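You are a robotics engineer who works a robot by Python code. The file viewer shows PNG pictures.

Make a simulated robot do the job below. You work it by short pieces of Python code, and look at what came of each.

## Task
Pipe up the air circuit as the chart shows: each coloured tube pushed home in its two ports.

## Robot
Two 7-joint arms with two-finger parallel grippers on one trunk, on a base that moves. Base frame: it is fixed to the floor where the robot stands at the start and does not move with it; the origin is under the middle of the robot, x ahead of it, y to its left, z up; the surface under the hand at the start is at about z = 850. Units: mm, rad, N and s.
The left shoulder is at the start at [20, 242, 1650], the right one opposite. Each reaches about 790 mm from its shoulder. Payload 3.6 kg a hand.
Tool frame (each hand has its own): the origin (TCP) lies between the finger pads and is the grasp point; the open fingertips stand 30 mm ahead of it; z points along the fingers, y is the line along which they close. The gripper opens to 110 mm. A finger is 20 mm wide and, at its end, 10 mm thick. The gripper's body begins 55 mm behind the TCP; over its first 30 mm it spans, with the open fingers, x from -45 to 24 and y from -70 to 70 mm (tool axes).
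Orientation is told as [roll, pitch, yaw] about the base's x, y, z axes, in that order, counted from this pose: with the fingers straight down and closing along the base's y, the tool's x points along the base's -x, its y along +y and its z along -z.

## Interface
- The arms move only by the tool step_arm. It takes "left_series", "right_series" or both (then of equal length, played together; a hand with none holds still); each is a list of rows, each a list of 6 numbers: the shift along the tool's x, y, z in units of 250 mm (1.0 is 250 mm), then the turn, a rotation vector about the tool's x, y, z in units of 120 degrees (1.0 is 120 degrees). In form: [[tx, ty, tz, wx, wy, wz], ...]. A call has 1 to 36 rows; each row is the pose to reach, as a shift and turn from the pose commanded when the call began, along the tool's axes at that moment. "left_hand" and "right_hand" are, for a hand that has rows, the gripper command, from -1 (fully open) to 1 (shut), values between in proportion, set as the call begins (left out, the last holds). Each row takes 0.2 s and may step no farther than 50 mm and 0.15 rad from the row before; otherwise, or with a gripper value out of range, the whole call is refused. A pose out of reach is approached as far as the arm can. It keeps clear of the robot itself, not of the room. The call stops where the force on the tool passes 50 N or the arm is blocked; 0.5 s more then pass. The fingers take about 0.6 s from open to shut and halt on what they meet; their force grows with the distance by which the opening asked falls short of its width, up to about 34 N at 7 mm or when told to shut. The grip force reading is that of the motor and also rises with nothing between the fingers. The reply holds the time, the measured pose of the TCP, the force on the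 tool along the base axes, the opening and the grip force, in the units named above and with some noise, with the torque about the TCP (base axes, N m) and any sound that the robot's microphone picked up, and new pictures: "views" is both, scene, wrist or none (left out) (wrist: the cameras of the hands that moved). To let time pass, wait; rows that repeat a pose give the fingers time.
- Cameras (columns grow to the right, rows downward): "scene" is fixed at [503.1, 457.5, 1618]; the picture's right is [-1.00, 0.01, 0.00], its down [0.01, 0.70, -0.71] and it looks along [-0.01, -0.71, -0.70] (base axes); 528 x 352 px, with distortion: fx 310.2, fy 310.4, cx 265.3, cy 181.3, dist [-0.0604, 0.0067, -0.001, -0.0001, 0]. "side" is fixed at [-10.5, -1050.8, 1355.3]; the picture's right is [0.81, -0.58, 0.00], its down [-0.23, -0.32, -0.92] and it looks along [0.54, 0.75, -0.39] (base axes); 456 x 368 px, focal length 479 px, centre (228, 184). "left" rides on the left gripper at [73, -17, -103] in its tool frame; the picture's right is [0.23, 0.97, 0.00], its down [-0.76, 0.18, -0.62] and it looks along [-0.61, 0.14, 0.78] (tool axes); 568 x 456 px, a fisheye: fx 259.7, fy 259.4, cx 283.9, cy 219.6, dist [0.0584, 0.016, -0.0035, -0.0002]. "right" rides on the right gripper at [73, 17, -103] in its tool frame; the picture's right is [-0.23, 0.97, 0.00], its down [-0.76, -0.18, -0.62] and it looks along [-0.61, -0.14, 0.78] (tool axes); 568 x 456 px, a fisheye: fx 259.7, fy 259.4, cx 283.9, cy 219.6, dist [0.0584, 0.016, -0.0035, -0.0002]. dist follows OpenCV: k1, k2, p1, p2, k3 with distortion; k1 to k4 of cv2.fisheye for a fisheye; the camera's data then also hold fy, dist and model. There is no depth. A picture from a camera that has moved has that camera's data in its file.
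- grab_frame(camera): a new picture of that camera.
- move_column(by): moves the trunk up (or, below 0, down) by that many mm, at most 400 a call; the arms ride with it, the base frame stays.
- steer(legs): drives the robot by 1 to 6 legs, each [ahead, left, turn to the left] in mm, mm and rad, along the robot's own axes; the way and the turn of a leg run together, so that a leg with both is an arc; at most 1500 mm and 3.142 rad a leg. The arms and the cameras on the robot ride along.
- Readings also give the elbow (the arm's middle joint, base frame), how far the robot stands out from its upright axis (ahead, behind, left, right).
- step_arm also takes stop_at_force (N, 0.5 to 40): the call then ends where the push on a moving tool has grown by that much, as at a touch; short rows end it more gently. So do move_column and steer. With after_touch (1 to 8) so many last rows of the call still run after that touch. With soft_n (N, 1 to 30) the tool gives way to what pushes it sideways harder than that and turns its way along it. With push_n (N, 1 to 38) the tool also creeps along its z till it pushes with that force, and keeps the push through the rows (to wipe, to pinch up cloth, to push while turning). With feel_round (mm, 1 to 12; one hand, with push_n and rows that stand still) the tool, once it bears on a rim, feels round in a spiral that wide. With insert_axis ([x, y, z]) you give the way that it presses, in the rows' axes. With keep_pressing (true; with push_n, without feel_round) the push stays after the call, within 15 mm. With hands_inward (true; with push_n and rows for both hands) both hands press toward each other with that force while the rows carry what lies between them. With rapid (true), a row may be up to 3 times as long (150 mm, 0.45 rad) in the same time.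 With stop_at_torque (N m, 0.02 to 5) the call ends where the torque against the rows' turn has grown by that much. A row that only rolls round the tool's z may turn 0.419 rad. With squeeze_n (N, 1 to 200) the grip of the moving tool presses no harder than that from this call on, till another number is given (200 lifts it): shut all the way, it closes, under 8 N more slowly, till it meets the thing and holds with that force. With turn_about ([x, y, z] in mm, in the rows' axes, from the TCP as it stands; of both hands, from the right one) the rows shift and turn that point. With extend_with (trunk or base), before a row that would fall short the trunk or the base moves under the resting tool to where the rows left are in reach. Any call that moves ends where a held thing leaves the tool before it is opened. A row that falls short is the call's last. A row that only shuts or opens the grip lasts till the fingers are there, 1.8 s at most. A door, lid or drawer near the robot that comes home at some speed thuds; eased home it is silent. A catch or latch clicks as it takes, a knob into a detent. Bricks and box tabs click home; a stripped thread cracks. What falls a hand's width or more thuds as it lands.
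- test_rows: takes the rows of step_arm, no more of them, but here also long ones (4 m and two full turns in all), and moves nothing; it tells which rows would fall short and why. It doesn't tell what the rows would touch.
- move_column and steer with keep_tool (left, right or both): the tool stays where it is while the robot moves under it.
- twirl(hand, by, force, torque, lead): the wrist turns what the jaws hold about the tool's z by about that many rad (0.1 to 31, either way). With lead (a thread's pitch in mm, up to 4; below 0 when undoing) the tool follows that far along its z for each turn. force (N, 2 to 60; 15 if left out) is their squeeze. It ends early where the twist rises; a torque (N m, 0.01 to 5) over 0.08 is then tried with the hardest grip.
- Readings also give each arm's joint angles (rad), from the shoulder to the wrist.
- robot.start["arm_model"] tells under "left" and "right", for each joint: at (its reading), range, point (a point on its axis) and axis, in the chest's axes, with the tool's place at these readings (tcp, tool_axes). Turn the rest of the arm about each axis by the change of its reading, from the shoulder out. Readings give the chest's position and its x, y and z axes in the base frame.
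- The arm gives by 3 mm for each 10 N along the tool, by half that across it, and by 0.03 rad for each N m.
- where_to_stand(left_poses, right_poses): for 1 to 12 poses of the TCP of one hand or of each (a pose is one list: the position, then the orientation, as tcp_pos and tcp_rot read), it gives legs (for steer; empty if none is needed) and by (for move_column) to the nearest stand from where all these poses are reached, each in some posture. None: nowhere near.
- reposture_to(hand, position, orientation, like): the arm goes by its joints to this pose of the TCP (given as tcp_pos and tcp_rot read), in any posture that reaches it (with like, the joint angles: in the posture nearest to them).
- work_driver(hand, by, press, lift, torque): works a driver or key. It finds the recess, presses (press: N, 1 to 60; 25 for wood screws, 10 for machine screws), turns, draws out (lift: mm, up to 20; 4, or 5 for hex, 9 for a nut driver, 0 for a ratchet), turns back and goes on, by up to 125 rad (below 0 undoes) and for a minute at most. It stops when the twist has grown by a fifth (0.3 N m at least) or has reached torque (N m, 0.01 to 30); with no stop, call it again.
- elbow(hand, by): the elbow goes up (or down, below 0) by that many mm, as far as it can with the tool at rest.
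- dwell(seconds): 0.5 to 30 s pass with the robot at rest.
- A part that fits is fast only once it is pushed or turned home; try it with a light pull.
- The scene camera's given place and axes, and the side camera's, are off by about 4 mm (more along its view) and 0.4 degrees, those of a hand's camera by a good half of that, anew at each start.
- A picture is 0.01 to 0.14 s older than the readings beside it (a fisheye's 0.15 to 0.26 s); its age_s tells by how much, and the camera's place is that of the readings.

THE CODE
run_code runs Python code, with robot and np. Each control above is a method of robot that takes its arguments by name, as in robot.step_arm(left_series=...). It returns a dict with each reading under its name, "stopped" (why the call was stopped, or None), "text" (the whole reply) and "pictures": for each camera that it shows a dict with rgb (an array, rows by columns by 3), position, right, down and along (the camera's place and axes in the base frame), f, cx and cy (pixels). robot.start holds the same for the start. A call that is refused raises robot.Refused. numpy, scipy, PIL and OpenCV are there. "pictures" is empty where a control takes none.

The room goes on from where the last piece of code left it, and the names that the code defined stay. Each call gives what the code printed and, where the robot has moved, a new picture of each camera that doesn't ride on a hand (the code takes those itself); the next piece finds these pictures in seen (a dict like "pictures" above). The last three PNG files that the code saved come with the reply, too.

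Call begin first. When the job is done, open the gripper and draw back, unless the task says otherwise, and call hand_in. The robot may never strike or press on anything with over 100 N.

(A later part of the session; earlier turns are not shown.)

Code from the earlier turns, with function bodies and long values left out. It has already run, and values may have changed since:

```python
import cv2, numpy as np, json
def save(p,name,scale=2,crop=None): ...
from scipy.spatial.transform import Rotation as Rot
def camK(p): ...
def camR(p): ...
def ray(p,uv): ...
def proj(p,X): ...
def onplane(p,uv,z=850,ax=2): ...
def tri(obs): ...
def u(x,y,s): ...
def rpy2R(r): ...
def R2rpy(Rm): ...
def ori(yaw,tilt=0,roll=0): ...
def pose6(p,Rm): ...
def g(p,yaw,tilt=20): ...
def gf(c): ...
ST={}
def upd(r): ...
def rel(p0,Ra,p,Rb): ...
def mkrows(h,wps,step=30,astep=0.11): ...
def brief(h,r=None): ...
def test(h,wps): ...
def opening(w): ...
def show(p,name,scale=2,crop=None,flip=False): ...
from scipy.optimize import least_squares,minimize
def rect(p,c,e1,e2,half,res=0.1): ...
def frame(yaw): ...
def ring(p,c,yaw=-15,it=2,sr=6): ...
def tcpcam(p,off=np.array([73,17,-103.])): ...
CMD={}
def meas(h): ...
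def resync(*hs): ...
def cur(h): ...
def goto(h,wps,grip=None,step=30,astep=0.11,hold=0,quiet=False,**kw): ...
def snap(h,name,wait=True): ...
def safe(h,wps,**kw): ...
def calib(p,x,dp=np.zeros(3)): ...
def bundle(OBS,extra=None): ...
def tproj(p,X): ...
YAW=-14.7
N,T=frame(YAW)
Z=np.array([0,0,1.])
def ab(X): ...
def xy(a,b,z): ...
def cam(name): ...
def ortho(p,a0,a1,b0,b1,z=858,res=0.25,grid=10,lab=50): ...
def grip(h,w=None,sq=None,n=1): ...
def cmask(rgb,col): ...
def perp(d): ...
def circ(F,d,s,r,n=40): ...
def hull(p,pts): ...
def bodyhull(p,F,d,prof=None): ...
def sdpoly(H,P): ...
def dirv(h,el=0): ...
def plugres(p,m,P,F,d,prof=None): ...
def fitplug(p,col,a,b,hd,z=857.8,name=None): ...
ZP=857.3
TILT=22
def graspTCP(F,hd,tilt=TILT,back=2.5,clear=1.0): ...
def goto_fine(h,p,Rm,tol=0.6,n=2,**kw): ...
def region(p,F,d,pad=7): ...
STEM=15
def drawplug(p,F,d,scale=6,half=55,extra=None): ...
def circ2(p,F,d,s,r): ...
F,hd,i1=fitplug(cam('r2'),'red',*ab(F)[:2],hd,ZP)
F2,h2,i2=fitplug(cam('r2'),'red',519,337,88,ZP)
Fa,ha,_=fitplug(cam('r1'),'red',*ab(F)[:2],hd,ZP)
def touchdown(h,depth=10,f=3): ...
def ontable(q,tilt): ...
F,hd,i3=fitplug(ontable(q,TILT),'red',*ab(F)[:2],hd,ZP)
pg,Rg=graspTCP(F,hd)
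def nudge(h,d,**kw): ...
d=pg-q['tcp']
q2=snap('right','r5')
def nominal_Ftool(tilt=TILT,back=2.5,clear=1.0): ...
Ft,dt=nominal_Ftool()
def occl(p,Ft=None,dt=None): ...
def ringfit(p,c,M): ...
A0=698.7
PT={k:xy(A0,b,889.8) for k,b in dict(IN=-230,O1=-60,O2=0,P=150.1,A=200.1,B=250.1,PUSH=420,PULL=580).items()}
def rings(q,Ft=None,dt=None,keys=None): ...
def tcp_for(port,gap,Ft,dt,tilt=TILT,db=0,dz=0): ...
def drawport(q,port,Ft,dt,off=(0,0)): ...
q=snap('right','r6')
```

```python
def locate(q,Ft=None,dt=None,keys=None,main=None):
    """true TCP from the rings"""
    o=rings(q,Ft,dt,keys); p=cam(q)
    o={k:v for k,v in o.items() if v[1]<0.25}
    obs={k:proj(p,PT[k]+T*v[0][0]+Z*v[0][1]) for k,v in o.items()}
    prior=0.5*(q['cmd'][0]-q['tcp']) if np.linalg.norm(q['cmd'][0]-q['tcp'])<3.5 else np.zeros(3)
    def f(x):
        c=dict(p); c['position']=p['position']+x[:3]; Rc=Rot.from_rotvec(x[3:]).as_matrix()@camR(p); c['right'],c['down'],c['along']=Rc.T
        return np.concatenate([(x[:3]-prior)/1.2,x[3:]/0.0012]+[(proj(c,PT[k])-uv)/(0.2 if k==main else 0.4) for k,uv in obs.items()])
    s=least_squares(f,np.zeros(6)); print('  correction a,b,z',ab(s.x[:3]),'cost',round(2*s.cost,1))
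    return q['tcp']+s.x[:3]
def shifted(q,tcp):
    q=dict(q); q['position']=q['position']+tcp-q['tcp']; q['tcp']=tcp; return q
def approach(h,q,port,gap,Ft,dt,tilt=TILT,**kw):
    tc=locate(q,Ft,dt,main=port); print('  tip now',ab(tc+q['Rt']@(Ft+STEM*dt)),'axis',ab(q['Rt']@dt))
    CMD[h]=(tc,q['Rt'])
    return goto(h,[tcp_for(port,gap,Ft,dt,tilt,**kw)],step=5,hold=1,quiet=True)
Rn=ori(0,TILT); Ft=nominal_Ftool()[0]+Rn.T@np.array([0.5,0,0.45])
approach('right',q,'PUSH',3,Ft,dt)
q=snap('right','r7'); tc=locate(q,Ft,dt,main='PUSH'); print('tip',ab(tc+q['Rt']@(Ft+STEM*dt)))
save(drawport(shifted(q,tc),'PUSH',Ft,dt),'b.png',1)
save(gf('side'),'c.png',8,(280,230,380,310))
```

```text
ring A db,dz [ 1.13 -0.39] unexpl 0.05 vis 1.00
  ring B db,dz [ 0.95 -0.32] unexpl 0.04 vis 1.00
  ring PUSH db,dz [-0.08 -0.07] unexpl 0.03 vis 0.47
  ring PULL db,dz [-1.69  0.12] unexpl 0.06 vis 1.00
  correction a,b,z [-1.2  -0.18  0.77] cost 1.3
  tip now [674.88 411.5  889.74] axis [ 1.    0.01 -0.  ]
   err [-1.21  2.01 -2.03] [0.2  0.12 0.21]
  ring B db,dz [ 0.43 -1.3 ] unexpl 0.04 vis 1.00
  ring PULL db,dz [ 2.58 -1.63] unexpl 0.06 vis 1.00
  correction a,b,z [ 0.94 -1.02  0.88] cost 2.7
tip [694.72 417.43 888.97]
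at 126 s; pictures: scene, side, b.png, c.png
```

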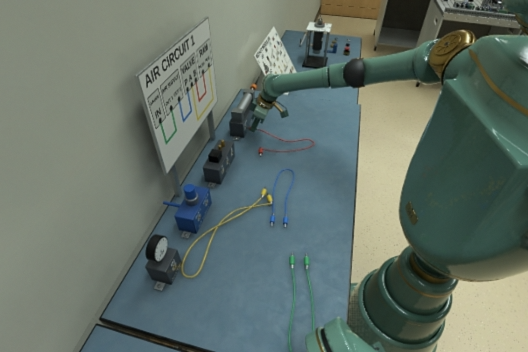

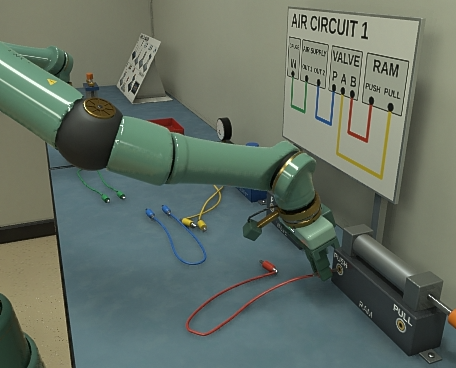

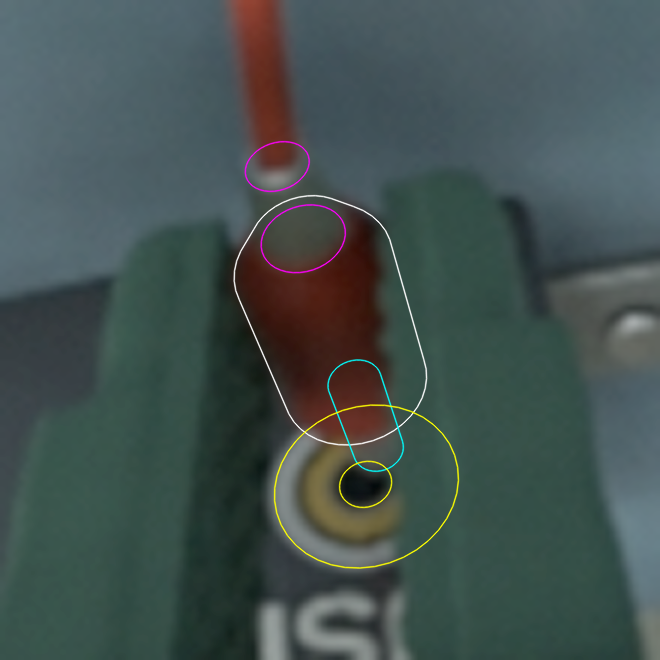

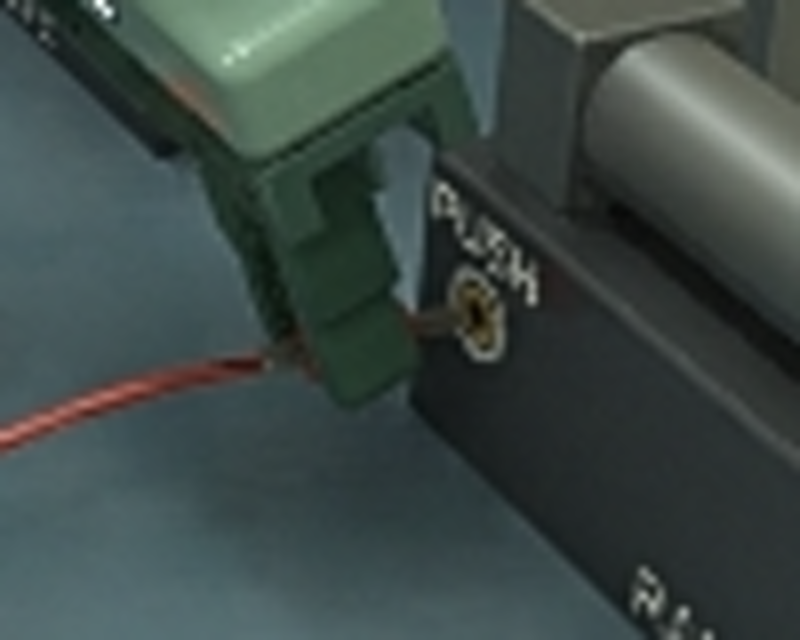

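```python
def occl(p,Ft=None,dt=None):
    M=np.zeros((456,568),np.uint8); w=p['w']/2+0.7
    def fill(pts):
        H=hull(p,p['tcp']+np.array(pts,float)@p['Rt'].T); cv2.fillConvexPoly(M,np.round(H).astype(np.int32),1)
    zs=np.linspace(-55,30.5,18)
    for s in(-1,1):
        for z0,z1 in zip(zs[:-1],zs[1:]): fill([[x,s*y,z] for x in(-10.3,10.3) for y in(w,w+(11 if z0>3 else 19)) for z in (z0,z1)])
    if Ft is not None:
        F=p['tcp']+p['Rt']@Ft; d=p['Rt']@dt
        for H in (bodyhull(p,F,d),hull(p,np.vstack([circ(F,d,0,3),circ(F,d,-15,3)]))): cv2.fillConvexPoly(M,np.round(H).astype(np.int32),1)
    if p['hand']=='right': poly=[(90,335),(100,275),(225,268),(440,228),(490,222),(510,300),(568,400),(568,456),(0,456)]
    else: poly=[(568-x,y) for x,y in [(90,335),(100,275),(225,268),(440,228),(490,215),(510,300),(568,400),(568,456),(0,456)]]
    cv2.fillPoly(M,[np.array(poly,np.int32)],1)
    return cv2.dilate(M,np.ones((3,3),np.uint8))
def ringfit(p,c,M):
    uv=proj(p,circ(np.array(c),N,0,14)); 
    if uv.min()<3 or uv[:,0].max()>564 or uv[:,1].max()>452: return None
    H=cv2.convexHull(uv.astype(np.float32)).reshape(-1,2); x0,y0=H.min(0).astype(int);x1,y1=H.max(0).astype(int)
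    yy,xx=np.mgrid[y0:y1+1,x0:x1+1]; P=np.c_[xx.ravel(),yy.ravel()]; P=P[sdpoly(H,P.astype(float))<0]; n0=len(P); P=P[M[P[:,1],P[:,0]]==0]
    if len(P)<0.14*n0 or len(P)<90: return None
    D=ray(p,P); X=p['position']+D*((N@(c-p['position']))/(D@N))[:,None]; U=np.c_[(X-c)@T,(X-c)@Z]
    I=p['rgb'][P[:,1],P[:,0]].astype(float); sg=0.9*np.linalg.norm(c-p['position'])/260
    from scipy.special import erf
    def res(x):
        rr=np.hypot(U[:,0]-x[0],U[:,1]-x[1]); st=lambda r0:0.5+0.5*erf((rr-r0)/(1.414*sg))
        A=np.c_[np.ones(len(rr)),st(3.0),st(6.6),st(7.9),st(10.6)]
        w=np.clip((12.5-rr),0,1)[:,None]+1e-3
        co=np.linalg.lstsq(A*w,I*w,rcond=None)[0]; e=(A@co-I)*w
        return e.ravel()/np.sqrt((((I-(I*w).sum(0)/w.sum())*w)**2).sum())
    best=min([(np.sum(res([i,j])**2),i,j) for i in np.arange(-4,4.1,1) for j in np.arange(-4,4.1,1)])
    s=least_squares(res,[best[1]+.01,best[2]+.01]); return s.x,2*s.cost,len(P)/n0
VERB=False
def rings(q,Ft=None,dt=None,keys=None):
    p=cam(q); M=occl(p,Ft,dt); out={}
    for k in keys or PT:
        if k in USED or np.linalg.norm(PT[k]-p['position'])>330: continue
        r=ringfit(p,PT[k],M)
        if r is not None: out[k]=r
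    print('  rings',' | '.join('%s %s u%.2f v%.2f'%(k,*r) for k,r in out.items()))
    return out
USED=set()
def servo(h,port,gap,Ft,dt,tilt=TILT,n=4,tol=0.55,tag='s'):
    for i in range(n+1):
        q=snap(h,tag); tc=locate(q,Ft,dt,main=port); tip=tc+q['Rt']@(Ft+STEM*dt); e=ab(PT[port]-N*gap-tip)
        print('tip',ab(tip),'error',e,'axis',ab(q['Rt']@dt))
        CMD[h]=(tc,CMD[h][1])
        if (np.hypot(e[1],e[2])<tol and abs(e[0])<1.5) or i==n: break
        r=nudge(h,xy(*e),step=5,hold=1,quiet=True)
        if r['stopped']: break
    return shifted(q,tc)
q=servo('right','PUSH',3,Ft,dt)
save(drawport(q,'PUSH',Ft,dt),'b.png',1)
```

```text
rings B [ 0.51 -1.35] u0.04 v1.00 | PUSH [ 1.48 -1.41] u0.04 v0.36 | PULL [ 2.36 -1.65] u0.06 v1.00
  correction a,b,z [ 0.84 -1.3   0.92] cost 3.3
tip [694.71 417.13 888.91] error [0.99 2.87 0.89] axis [ 1. -0.  0.]
  rings B [0.54 0.65] u0.04 v1.00 | PUSH [0.63 0.27] u0.03 v0.22 | PULL [0.09 0.05] u0.06 v1.00
  correction a,b,z [-0.13 -0.71 -0.24] cost 2.3
tip [696.11 421.23 890.45] error [-0.41 -1.23 -0.65] axis [ 1. -0.  0.]
  rings B [1.48 0.92] u0.04 v1.00 | PUSH [1.37 0.8 ] u0.02 v0.24 | PULL [0.78 0.76] u0.06 v1.00
  correction a,b,z [-0.22 -1.41 -0.67] cost 1.2
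tip [694.85 420.01 890.42] error [ 0.85 -0.01 -0.62] axis [ 1. -0.  0.]
  rings B [-0.52  0.05] u0.04 v1.00 | PUSH [-0.06 -0.03] u0.03 v0.28 | PULL [-0.33 -0.14] u0.06 v1.00
  correction a,b,z [ 0.1   0.03 -0.04] cost 1.4
tip [696.78 419.68 889.35] error [-1.08  0.32  0.45] axis [ 1. -0.  0.]
at 131 s; pictures: scene, side, b.png
```

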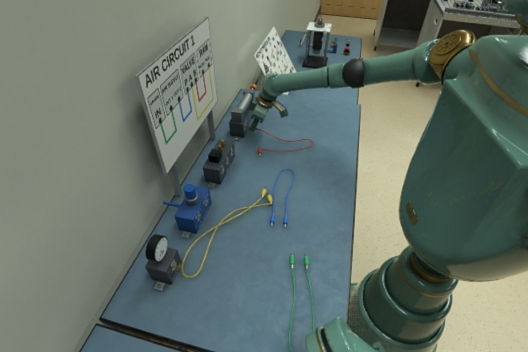

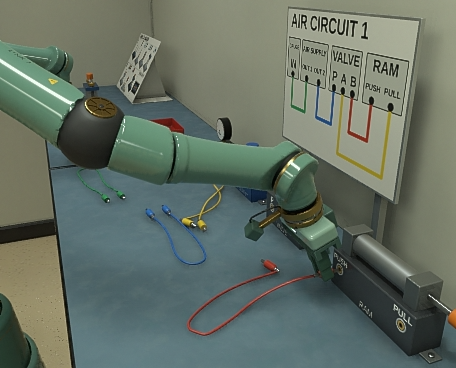

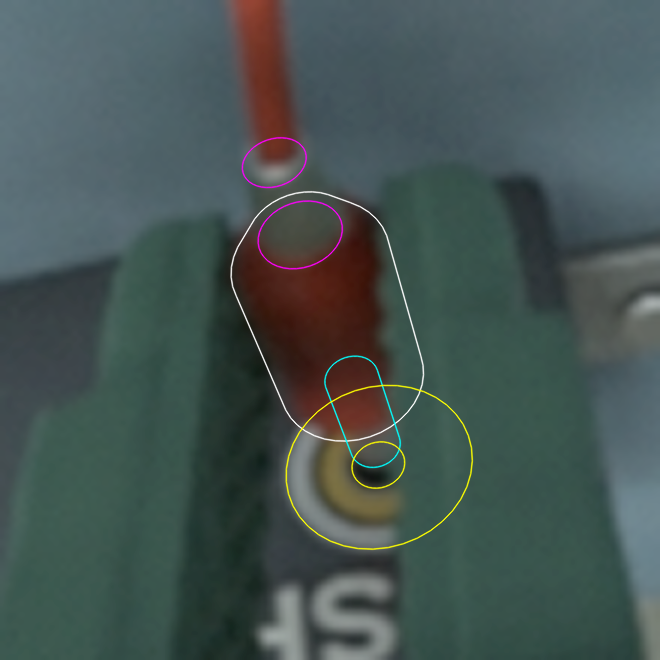

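```python
def status(h,port,Ft,dt,tag='s'):
    q=snap(h,tag); Fo=np.array(ST[h+'_wrist_force']); tc=locate(q,Ft,dt,keys=[k for k in PT if k!=port]); Fw=tc+q['Rt']@Ft
    print('front face',ab(Fw),'gap to port face %.1f'%(A0-N@Fw),'force abz',ab(Fo),'T',ST[h+'_torque'],'w',ST[h+'_width'],'reading',ab(q['tcpr']+q['Rt']@Ft))
    return shifted(q,tc)
def feed(h,dist,f,step=1,**kw):
    return nudge(h,N*dist,step=step,stop_at_force=f,**kw)
r=feed('right',17,8)
q=status('right','PUSH',Ft,dt); save(drawport(q,'PUSH',Ft,dt),'b.png',1)
save(gf('side'),'c.png',8,(280,230,380,310))
```

```text
right t 134.5 pos [ 539.  -575.9  916. ] rpy [  0.1 -21.6 -14.3] F [-2.9, 0.8, 1.8] T [-0.02, -0.01, -0.03] w 13.4 g 33.2 elb [214.1, -458.0, 1179.4] stopped stopped in row 14 (right hand): the force on the tool changed by as much as was asked; the commanded pose now lies on the row's line, as far along as the tool got
   >> right joints allow a turn about the tool's z of: [2.793, -3.142]
   >> stopped in row 14 (right hand): the force on the tool changed by as much as was asked; the commanded pose now lies on the row's line, as far along as the tool got
   resync [ 540.03 -576.25  914.59]
  rings B [1.43 0.71] u0.04 v1.00 | PULL [-0.76  0.23] u0.06 v1.00
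  correction a,b,z [-0.88 -0.28  0.12] cost 1.1
front face [691.14 420.4  889.94] gap to port face 7.6 force abz [-4.8  -1.74  1.7 ] T [0.04, 0.09, 0.03] w 13.4 reading [690.81 420.24 891.34]
at 135 s; pictures: scene, side, b.png, c.png
```

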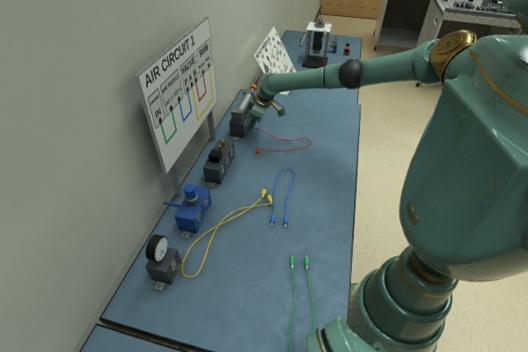

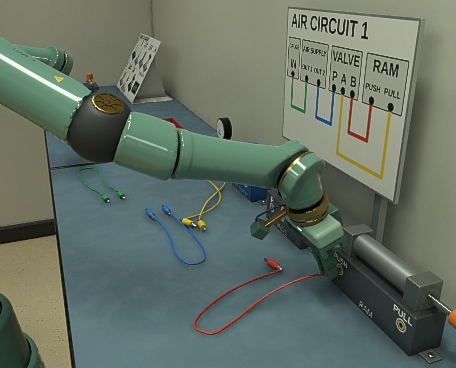

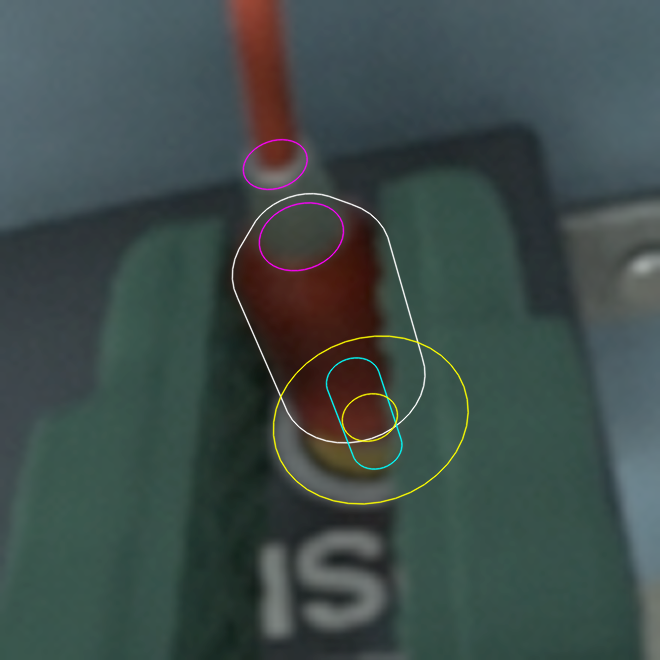

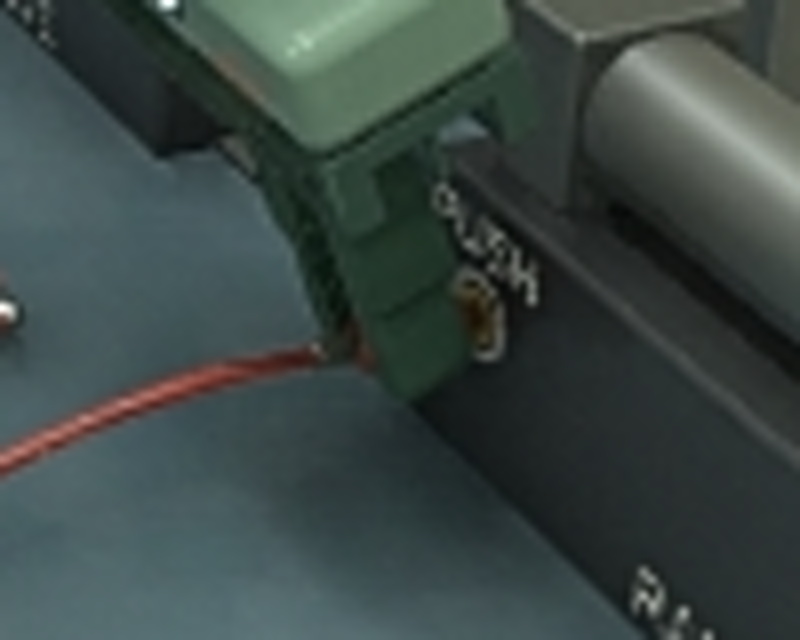

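```python
def pushsteps(h,Ft,n=8,d=1.5,fmax=25):
    for i in range(n):
        p0,R_=cur(h); rows=mkrows(h,[(p0+N*d,R_)],1.0); rows+=[rows[-1]]*3
        r=upd(robot.step_arm(**{h+'_series':rows})); CMD[h]=(p0+N*d,R_)
        Rt=rpy2R(r[h+'_tcp_rot']); m=meas(h)[0]; Fo=ab(r[h+'_wrist_force'])
        ex=[l for l in r['text'].split('\n') if not l.startswith(('time_s','left_','right_','trunk travel','robot x','stands out','chest ',h+' joints allow'))]
        print(i,'face(read)',ab(np.array(r[h+'_tcp_pos'])+Rt@Ft),'cam',ab(m+Rt@Ft),'F',Fo,'T',r[h+'_torque'],'w',r[h+'_width'],ex)
        if r['stopped'] or -Fo[0]>fmax: break
pushsteps('right',Ft,n=9,d=1.5,fmax=22)
q=status('right','PUSH',Ft,dt); save(drawport(q,'PUSH',Ft,dt),'b.png',1)
save(gf('side'),'c.png',8,(280,230,380,310))
```

```text
0 face(read) [690.89 420.13 891.42] cam [691.27 420.78 889.97] F [-7.07 -1.35  1.  ] T [0.07, 0.12, 0.05] w 13.4 []
1 face(read) [692.85 419.88 892.2 ] cam [691.21 420.86 890.66] F [-11.44  -1.44   1.5 ] T [0.1, 0.16, 0.04] w 13.4 []
2 face(read) [692.6  419.9  890.16] cam [692.37 420.07 889.01] F [-12.37  -2.23   3.3 ] T [0.15, 0.21, 0.08] w 13.4 []
3 face(read) [695.84 420.64 891.7 ] cam [695.68 420.58 889.96] F [-9.16 -1.01  3.1 ] T [0.06, 0.13, 0.04] w 13.4 ['heard: snap']
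4 face(read) [696.74 418.76 890.97] cam [697.63 419.95 890.07] F [-10.96  -0.02   3.  ] T [0.07, 0.14, -0.02] w 13.4 []
5 face(read) [696.79 418.86 890.96] cam [696.1  420.42 890.87] F [-16.64  -3.91   4.4 ] T [0.16, 0.25, 0.02] w 13.4 []
6 face(read) [696.88 418.87 891.02] cam [696.88 421.33 889.59] F [-19.25  -3.22   2.6 ] T [0.19, 0.34, 0.06] w 13.4 []
7 face(read) [696.93 418.83 891.05] cam [697.1  420.58 890.17] F [-25.94  -5.08   4.4 ] T [0.27, 0.47, 0.07] w 13.4 []
  rings B [ 0.2  -0.04] u0.05 v1.00 | PULL [ 0.26 -0.72] u0.07 v1.00
  correction a,b,z [-0.   -0.02  0.33] cost 1.0
front face [697.09 420.56 890.6 ] gap to port face 1.6 force abz [-28.01  -6.3    4.  ] T [0.28, 0.44, 0.09] w 13.4 reading [696.93 418.83 891.05]
at 144 s; pictures: scene, side, b.png, c.png
```

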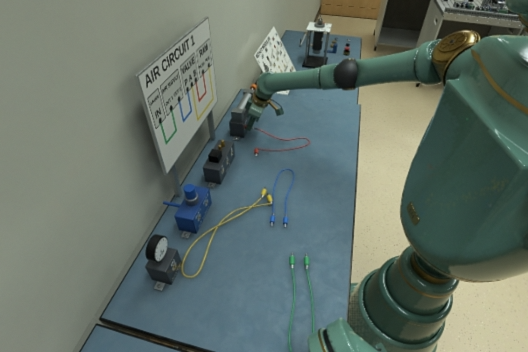

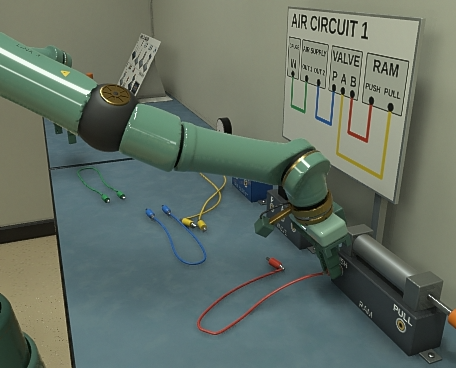

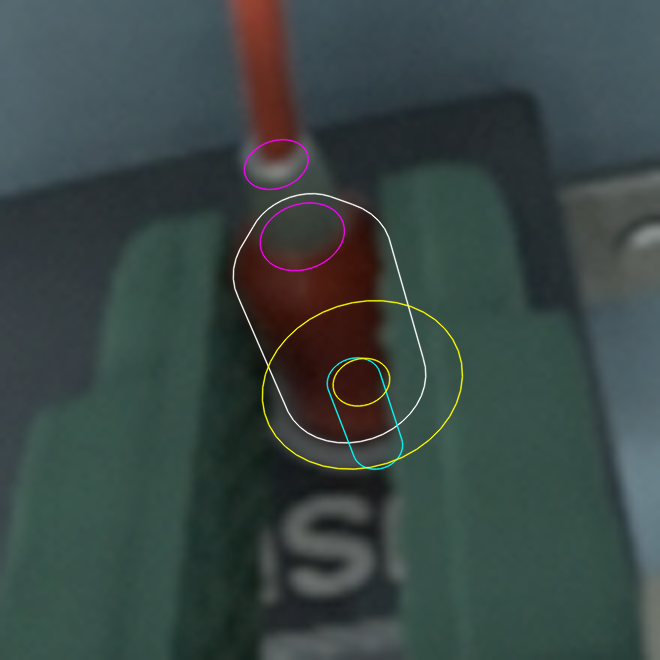

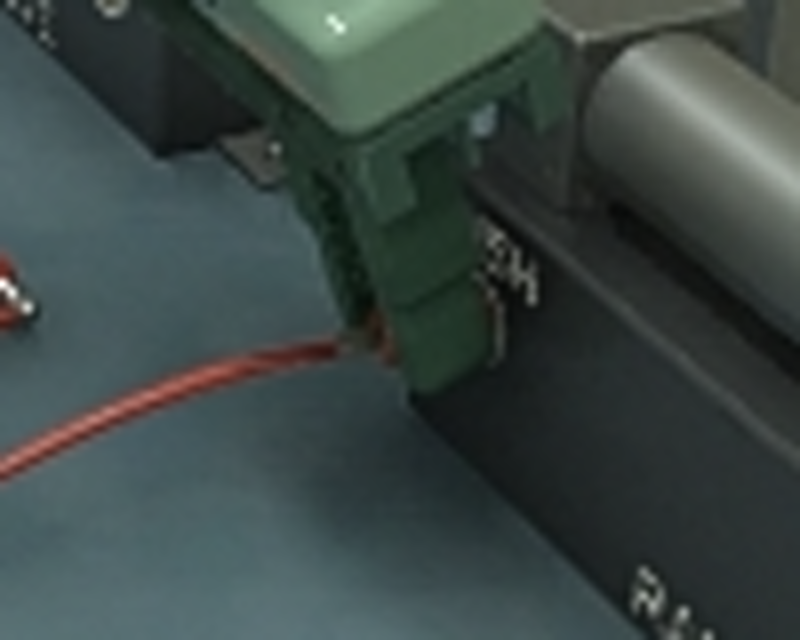

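```python
def mv_read(h,d,Ft,hold=3):
    p0,R_=cur(h); rows=mkrows(h,[(p0+d,R_)],2.0); rows+=[rows[-1]]*hold
    r=upd(robot.step_arm(**{h+'_series':rows})); CMD[h]=(p0+d,R_)
    Rt=rpy2R(r[h+'_tcp_rot']); m=meas(h)[0]; Fo=ab(r[h+'_wrist_force'])
    ex=[l for l in r['text'].split('\n') if not l.startswith(('time_s','left_','right_','trunk travel','robot x','stands out','chest ',h+' joints allow'))]
    print('  face(read)',ab(np.array(r[h+'_tcp_pos'])+Rt@Ft),'cam',ab(m+Rt@Ft),'F',Fo,'w',r[h+'_width'],ex)
    return Fo,r
def unload_pull(h,Ft,pull=3.0):
    Fo=ab(ST[h+'_wrist_force'])
    for i in range(8):
        if Fo[0]>pull: break
        d=max(0.8,min(5,(-Fo[0]+pull)/4.5))
        Fo,r=mv_read(h,-N*d,Ft)
    Fo,r=mv_read(h,xy(*(Fo/5)),Ft)
    return Fo
unload_pull('right',Ft)
```

```text
face(read) [696.91 418.8  890.95] cam [697.64 420.32 890.35] F [-11.04  -2.27   2.7 ] w 13.4 []
  face(read) [696.79 418.79 890.84] cam [696.75 420.76 890.3 ] F [-2.14 -0.68  2.9 ] w 13.4 []
  face(read) [696.81 418.73 890.86] cam [696.71 420.73 890.2 ] F [ 1.43 -2.03  0.8 ] w 13.4 []
  face(read) [696.67 418.78 890.71] cam [696.46 421.05 889.56] F [ 2.95 -2.94  2.4 ] w 13.4 []
  face(read) [696.67 418.82 890.71] cam [696.59 420.34 889.36] F [ 4.38 -1.05  0.9 ] w 13.4 []
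  face(read) [696.67 418.89 890.71] cam [696.48 420.63 889.39] F [ 4.34 -1.97  0.9 ] w 13.4 []
at 150 s; pictures: scene, side
```

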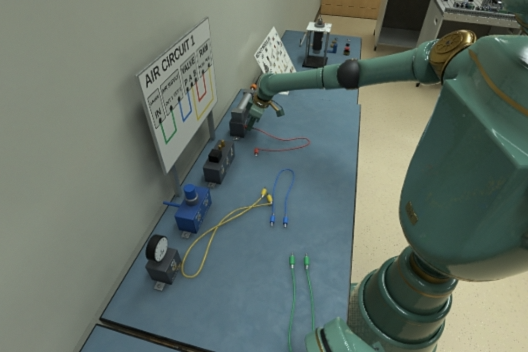

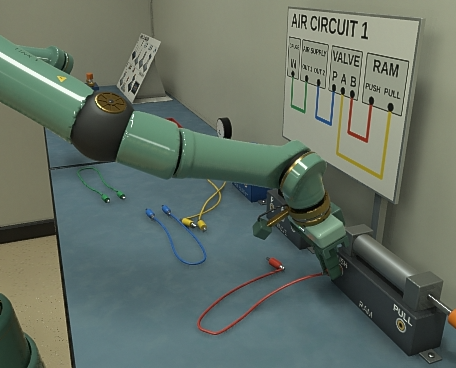

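```python
mv_read('right',N*1.5,Ft)
def release(h,w=28,up=45,back=25):
    grip(h,w,200,3); CMD[h]=(meas(h)[0],CMD[h][1]); p0,R_=cur(h)
    goto(h,[(p0-N*5+Z*6,R_),(p0-N*back+Z*up,R_)],step=8,quiet=True)
release('right'); USED.add('PUSH')
safe('right',[(xy(620,370,950),ori(YAW-15,20))],grip=opening(60))
q=snap('right','r8'); save(q,'a.png'); tc=locate(q); c=cam(shifted(q,tc))
save(drawplug(c,PT['PUSH']-N*1.0,N),'b.png',1)
save(gf('side'),'c.png',6,(240,220,400,340))
```

```text
face(read) [696.71 418.77 890.78] cam [696.56 420.49 889.46] F [-0.49 -0.29  2.6 ] w 13.4 []
right t 152.3 pos [ 544.8 -577.9  913.7] rpy [  0.  -22.2 -14.6] F [-0.5, 0.8, -0.1] T [-0.02, -0.02, 0.0] w 28.7 g 0.1 elb [219.5, -449.8, 1181.1] stopped None
   >> right joints allow a turn about the tool's z of: [2.793, -3.142]
right t 155.4 pos [ 505.1 -511.6  950.4] rpy [  0.2 -20.7 -29.9] F [-0.6, -0.9, -0.4] T [-0.01, 0.01, 0.02] w 59.5 g 0.0 elb [162.3, -492.7, 1188.5] stopped None
   >> right joints allow a turn about the tool's z of: [1.92, -4.189]
   err [-0.19  3.45 -0.12] [-0.2  -0.67 -0.15]
  rings A [0.2  0.39] u0.03 v1.00 | B [-0.05  0.31] u0.02 v1.00
  correction a,b,z [-0.39  0.31  0.  ] cost 1.8
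at 156 s; pictures: scene, side, a.png, b.png, c.png
```

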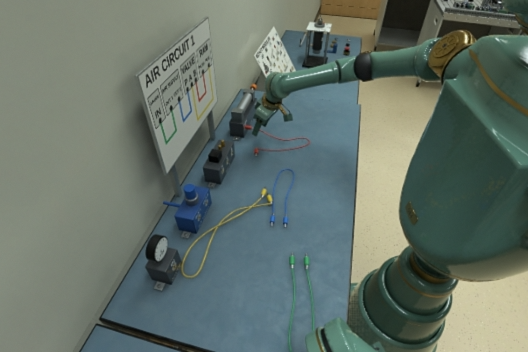

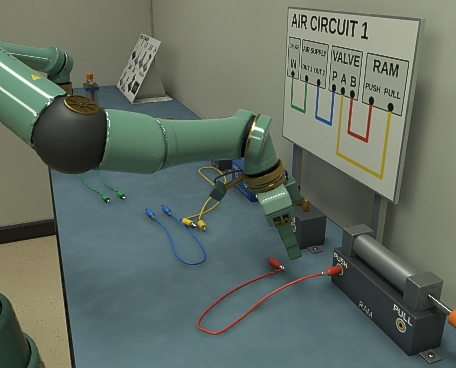

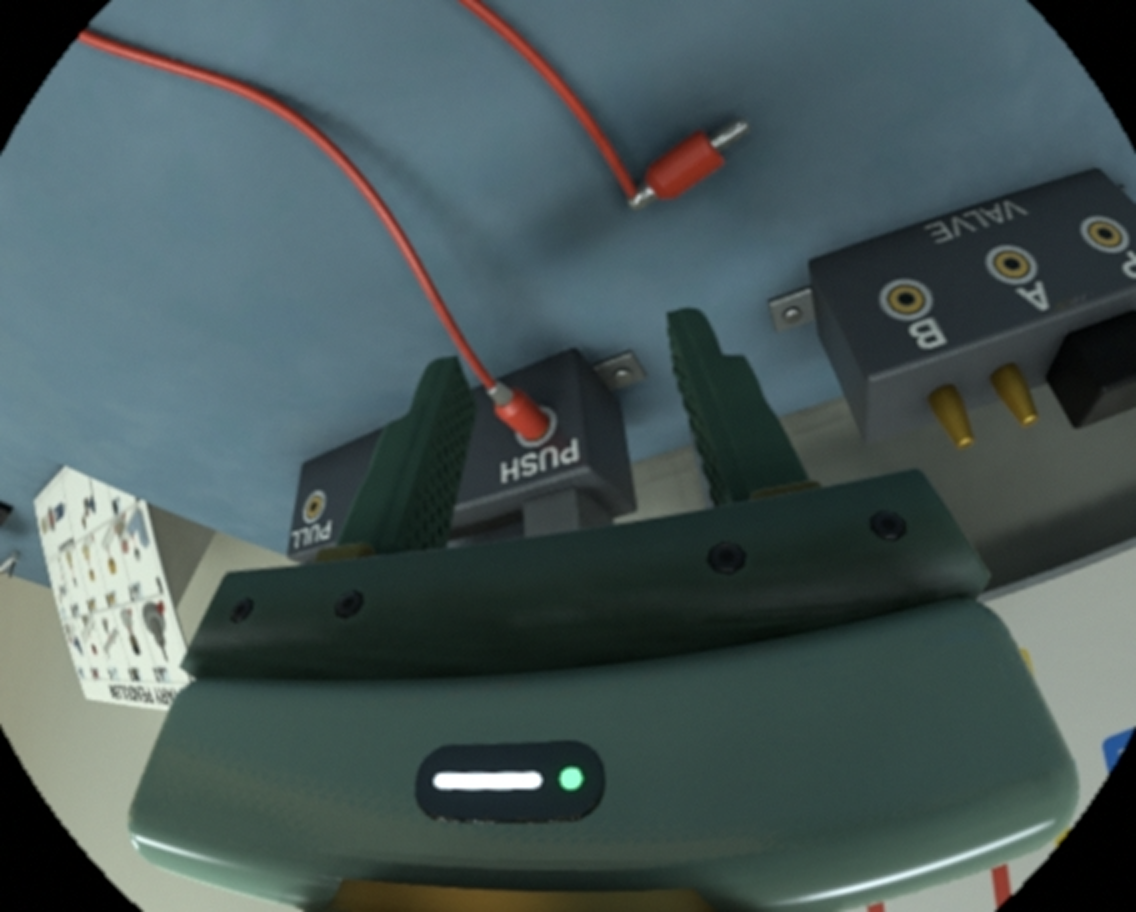

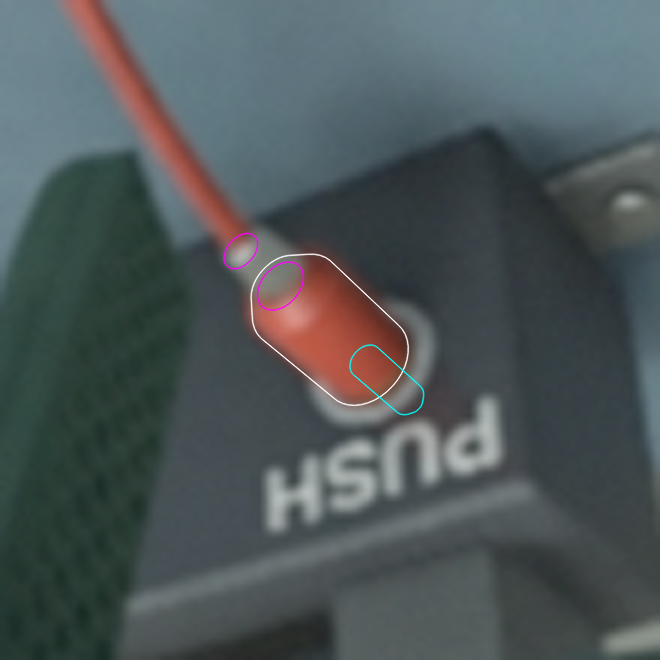

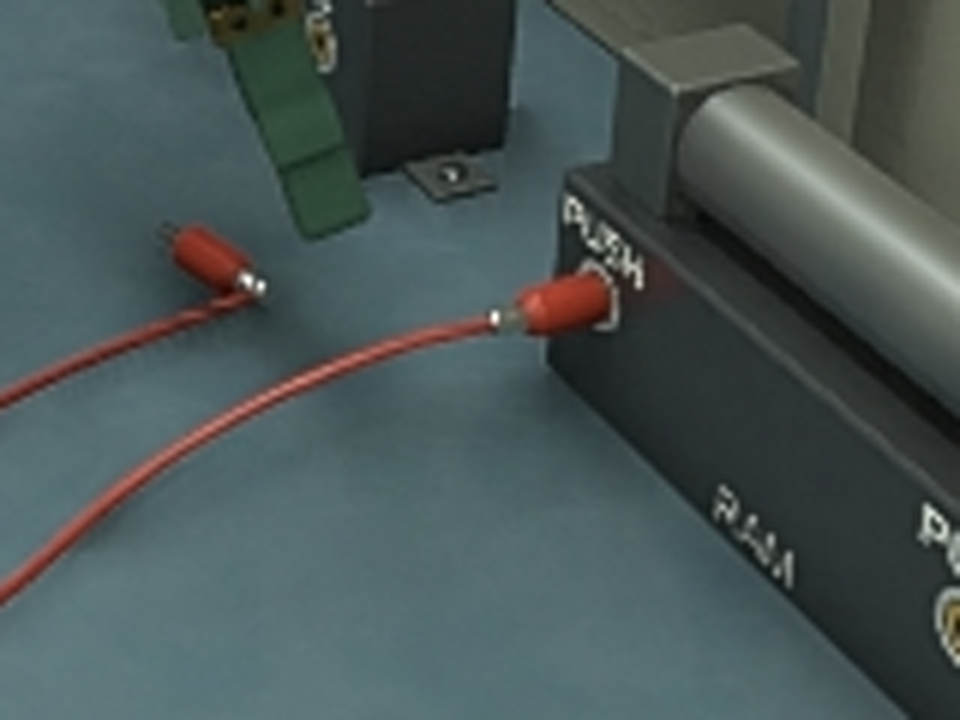

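```python
def guess(c,uv_front,uv_back,s=2):
    A=onplane(c,u(*uv_front,s),ZP);B=onplane(c,u(*uv_back,s),ZP); d=A-B; hd=np.degrees(np.arctan2(d[1],d[0])); 
    mid=(A+B)/2; F=mid+dirv(hd)*9.5; return ab(F)[0],ab(F)[1],hd   # stem tip and ferrule end given
F,hd,i1=fitplug(c,'red',*guess(c,(746,124),(631,205)),ZP)
pg,Rg=graspTCP(F,hd)
w=[(xy(595,365,960),ori(30,20)),(pg+[0,0,60],Rg),(pg+[0,0,28],Rg)]
print(test('right',w+[(pg-[0,0,3],Rg)]))
safe('right',w,grip=opening(30),step=15)
q=snap('right','r9'); save(q,'a.png'); F2,hd2,i2=fitplug(cam(q),'red',*ab(F)[:2],hd,ZP); save(np.hstack([i1,i2]),'b.png',1)
```

```text
plug red a,b,heading [623.45 306.12  91.15] rms 0.089
right hand would fall short: row 17, 18 (row 17: the arm is stretched; short by 31.0 mm and 0.052 rad; the last pose is in reach with the trunk moved by -150.0 mm; with extend_with the robot looks for a place from which the rows are in reach)
NOT MOVED: right hand would fall short: row 17 (row 17: the arm is stretched; short by 31.0 mm and 0.052 rad; the last pose is in reach with the trunk moved by -150.0 mm; with extend_with the robot looks for a place from which the rows are in reach)
Traceback (most recent call last):
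  File "code35", line 9, in <module>
    safe('right',w,grip=opening(30),step=15)
    ~~~~^^^^^^^^^^^^^^^^^^^^^^^^^^^^^^^^^^^^
  File "code10", line 29, in safe
    if 'every row is in reach' not in t: print('NOT MOVED:',t); raise RuntimeError('reach')
                                                                ^^^^^^^^^^^^^^^^^^^^^^^^^^^
RuntimeError: reach
at 156 s; pictures: scene, side
```

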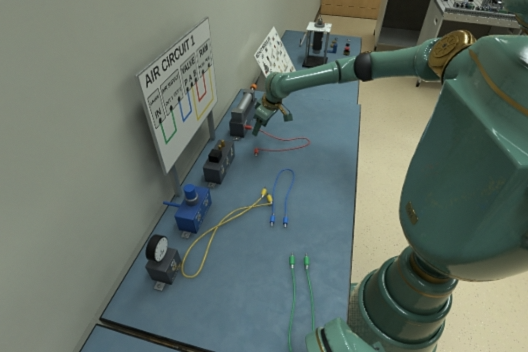

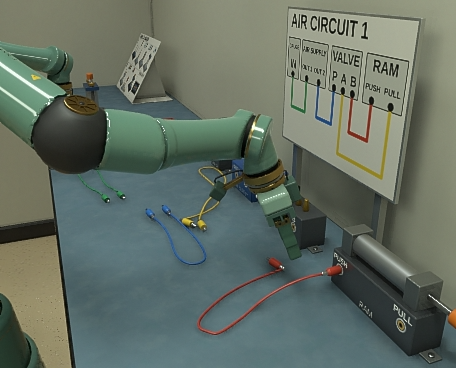

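```python
resync()
safe('left',[(np.array([380,330,1100.]),ori(0,15))])
safe('right',[(xy(560,330,1060),ori(YAW+10,20))])
r=upd(robot.move_column(by=-80)); brief('left');brief('right'); print(r['chest position'],r['chest axes'],r['stands out'])
r=upd(robot.steer(legs=[[-33,-126,0]])); brief('left');brief('right'); print(r['robot x, y, heading'],r['chest position'])
resync()
print(test('right',w+[(pg-[0,0,3],Rg)]))
```

```text
left t 157.8 pos [ 380.5  331.1 1105.5] rpy [  0.1 -15.2   0.1] F [-0.5, -0.3, -0.1] T [-0.01, 0.01, -0.01] w 109.8 g 0.0 elb [129.8, 537.1, 1275.0] stopped None
   >> left joints allow a turn about the tool's z of: [4.363, -1.571]
   err [1.28 0.7  4.35] [ 0.11 -0.18  0.14]
right t 159.2 pos [ 459.3 -463.2 1064. ] rpy [  0.1 -20.1  -4.8] F [0.2, -0.5, 0.5] T [-0.02, -0.03, 0.0] w 59.5 g 0.0 elb [114.0, -539.0, 1254.3] stopped None
   >> right joints allow a turn about the tool's z of: [2.094, -3.84]
   err [ 0.5  -0.65  2.95] [ 0.1  -0.12 -0.02]
left t 160.7 pos [ 380.2  330.9 1022.7] rpy [  0.1 -15.1   0.1] F [0.3, -0.3, 0.6] T [0.01, 0.0, 0.05] w 109.8 g 0.1 elb [132.3, 542.8, 1197.9] stopped None
right t 160.7 pos [ 456.9 -463.   981.8] rpy [  0.1 -20.   -4.8] F [-0.1, -0.1, -0.4] T [0.01, 0.0, -0.01] w 59.5 g 0.1 elb [115.3, -543.4, 1186.3] stopped None
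[35.7, -0.1, 1244.4] [[0.995, 0.0, -0.1003], [0.0, 1.0, 0.0], [0.1003, 0.0, 0.995]] [481.0, 276.0, 612.0, 611.0]
left t 162.2 pos [ 346.8  208.1 1021.2] rpy [  0.2 -15.    0.3] F [0.4, 0.1, -0.3] T [0.0, -0.02, 0.01] w 109.8 g 0.1 elb [98.3, 415.8, 1195.3] stopped None
right t 162.2 pos [ 427.8 -586.   981.7] rpy [  0.1 -19.9  -4.5] F [1.0, 1.0, -0.2] T [-0.03, 0.04, 0.01] w 59.5 g 0.0 elb [88.0, -669.2, 1187.7] stopped None
[-31.1, -125.2, 0.007] [4.5, -124.2, 1245.2]
every row is in reach
at 163 s; pictures: scene, side
```

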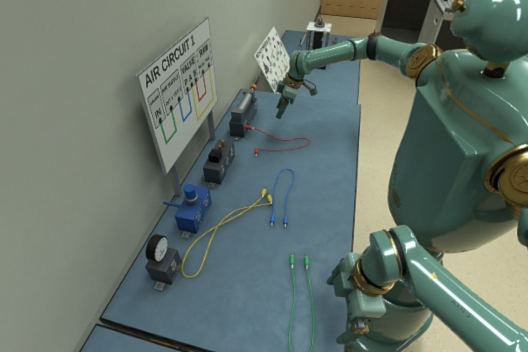

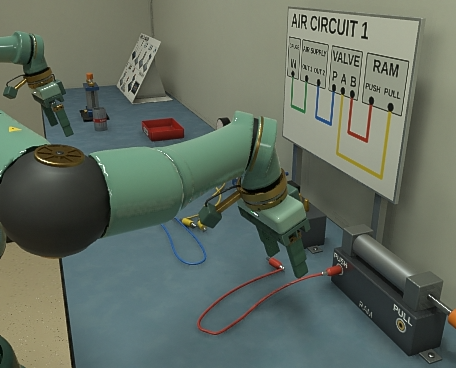

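```python
safe('right',w,grip=opening(30),step=15)
q=snap('right','r9'); save(q,'a.png'); F2,hd2,i2=fitplug(cam(q),'red',*ab(F)[:2],hd,ZP); save(np.hstack([i1,i2]),'b.png',1); rings(q)
```

```text
right t 167.2 pos [ 526.  -475.8  910.1] rpy [  0.3 -21.7  91.3] F [-0.9, -0.4, 1.0] T [0.03, 0.03, 0.02] w 29.6 g 0.2 elb [240.9, -547.1, 1100.1] stopped None
   >> right joints allow a turn about the tool's z of: [4.014, -2.094]
   err [-0.1   0.33 -0.52] [-0.29  0.26  0.29]
plug red a,b,heading [623.88 306.77  91.03] rms 0.101
  rings B [4.08 2.21] u0.30 v0.98
at 168 s; pictures: scene, side, a.png, b.png
```

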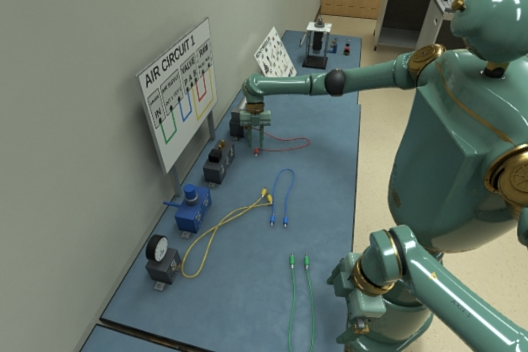

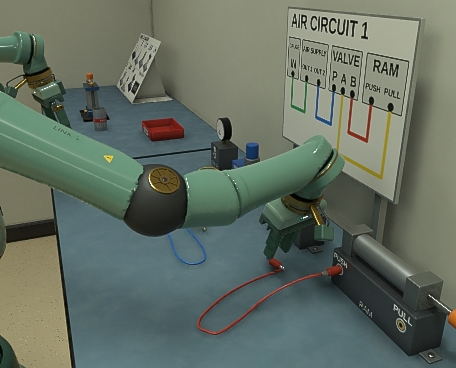

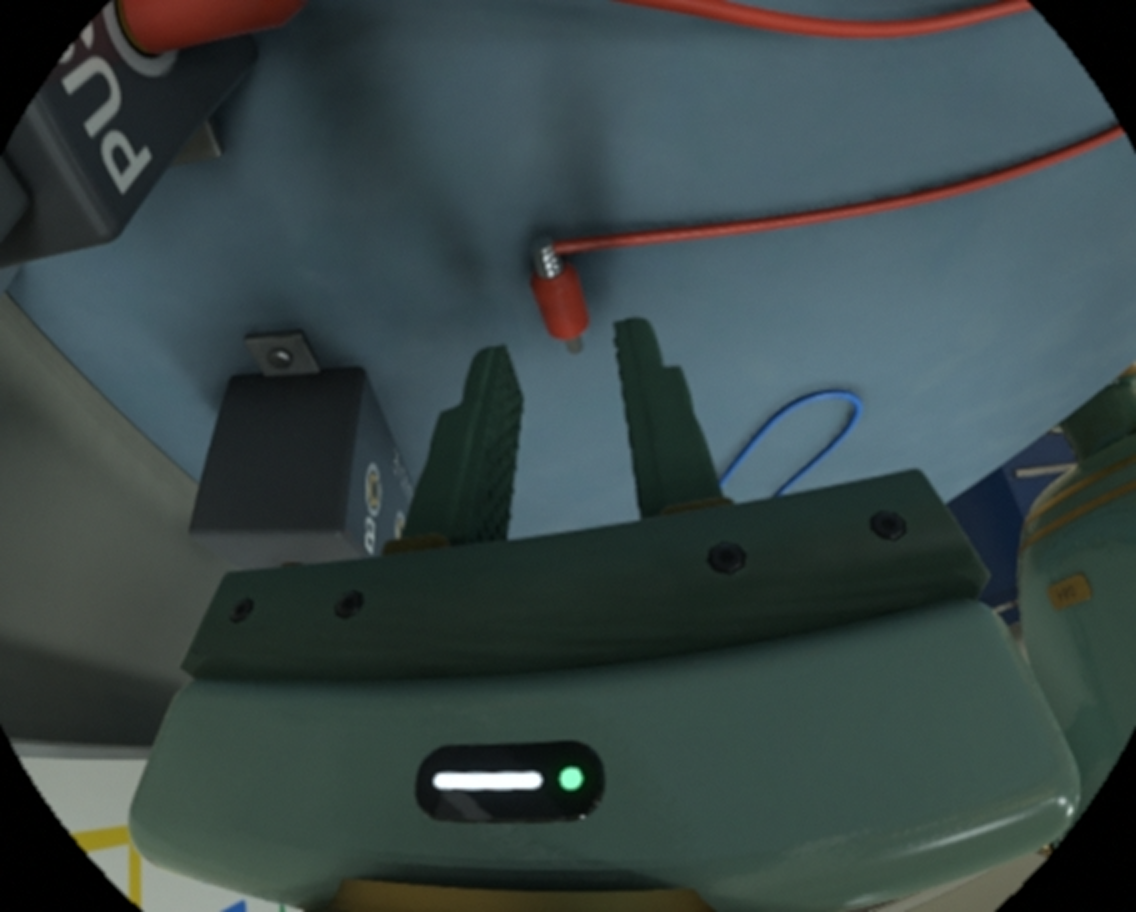

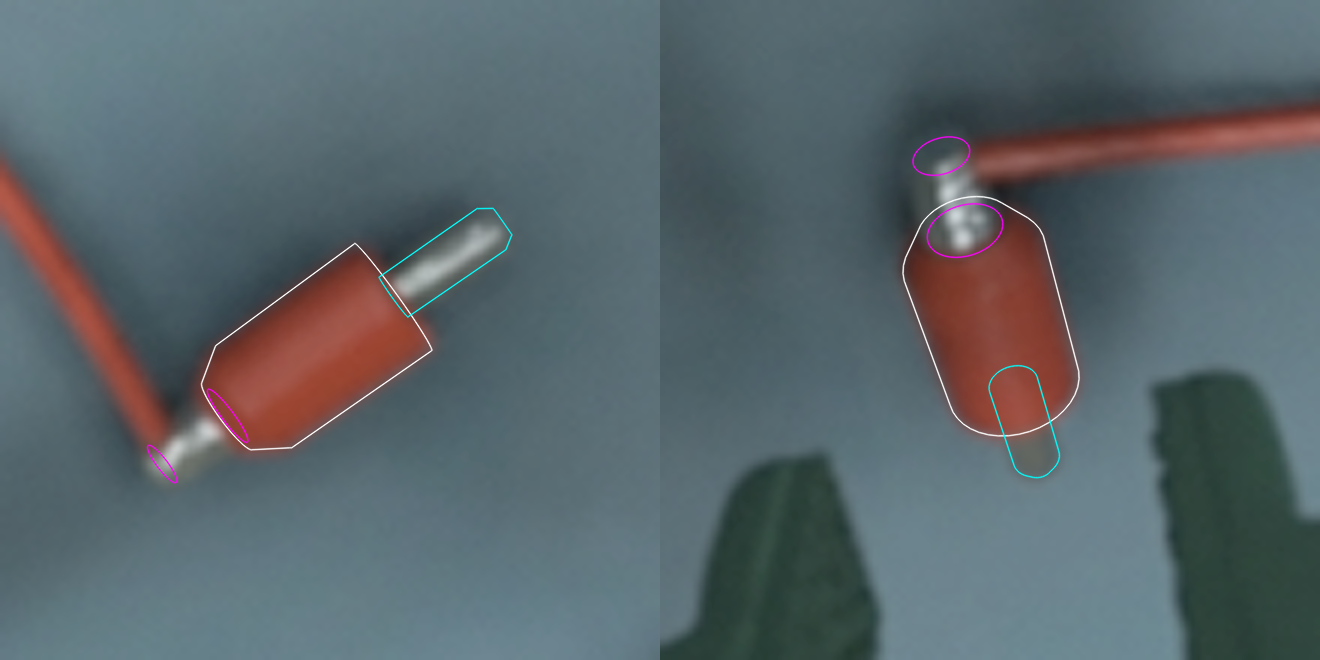

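```python
def pick(h,col,F,hd,tilt=TILT,back=2.5,lift=35,maxadj=4.5):
    pg,Rg=graspTCP(F,hd,tilt,back)
    r=goto(h,[(pg+[0,0,5],Rg)],step=5,stop_at_force=5,quiet=True)
    if r['stopped']: raise RuntimeError('touch above')
    r=touchdown(h,11)
    q=snap(h,'td'); print('touch at',ab(q['tcp']),ST[h+'_wrist_force'])
    if not r['stopped'] or abs(q['tcp'][2]-pg[2]+1)>3: save(q,'a.png'); raise RuntimeError('odd touch')
    F,hd,i1=fitplug(ontable(q,tilt),col,*ab(F)[:2],hd,ZP)
    yaw=np.degrees(R2rpy(q['Rt'])[2]); pg,_=graspTCP(F,hd,tilt,back); d=pg-q['tcp']; d[2]=1.3
    print('adjust',ab(d),'yaw diff',round((hd-yaw+180)%360-180,1))
    if np.linalg.norm(d[:2])>maxadj: save(q,'a.png'); save(i1,'b.png',1); raise RuntimeError('large adjust')
    CMD[h]=(q['tcp'],q['Rt']); nudge(h,d,quiet=True,hold=1)
    grip(h,sq=200)
    nudge(h,[0,0,lift],step=6,quiet=True)
    q=snap(h,'held'); Ft,dt=nominal_Ftool(tilt,back); Ft=Ft+ori(0,tilt).T@np.array([0.5,0,0.45]); p=cam(q)
    save(np.hstack([i1,drawplug(p,p['tcp']+p['Rt']@Ft,p['Rt']@dt)]),'b.png',1); save(q,'a.png')
    return Ft,dt
Ft,dt=pick('right','red',(F+F2)/2,(hd+hd2)/2)
```

```text
right t 171.1 pos [ 526.4 -477.9  882.5] rpy [  0.2 -21.7  91.2] F [-1.9, -1.0, 1.2] T [-0.01, 0.05, -0.02] w 29.4 g 0.1 elb [239.8, -535.2, 1091.3] stopped stopped in row 8 (right hand): the force on the tool changed by as much as was asked; the commanded pose now lies on the row's line, as far along as the tool got
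   >> right joints allow a turn about the tool's z of: [4.014, -1.92]
   >> stopped in row 8 (right hand): the force on the tool changed by as much as was asked; the commanded pose now lies on the row's line, as far along as the tool got
   resync [ 525.14 -478.02  880.87]
touch at [629.35 329.09 880.87] [-1.4, -0.2, 1.6]
z corr 0.09
plug red a,b,heading [623.65 306.53  90.07] rms 0.208
adjust [ 0.16 -0.31  1.3 ] yaw diff -1.1
right t 172.8 pos [ 526.1 -477.7  883.5] rpy [  0.3 -21.7  91.2] F [0.5, -0.5, -0.1] T [-0.01, 0.01, -0.01] w 13.5 g 34.3 elb [239.7, -539.8, 1091.8] stopped None
   >> right joints allow a turn about the tool's z of: [4.014, -1.92]
at 175 s; pictures: scene, side, b.png, a.png
```

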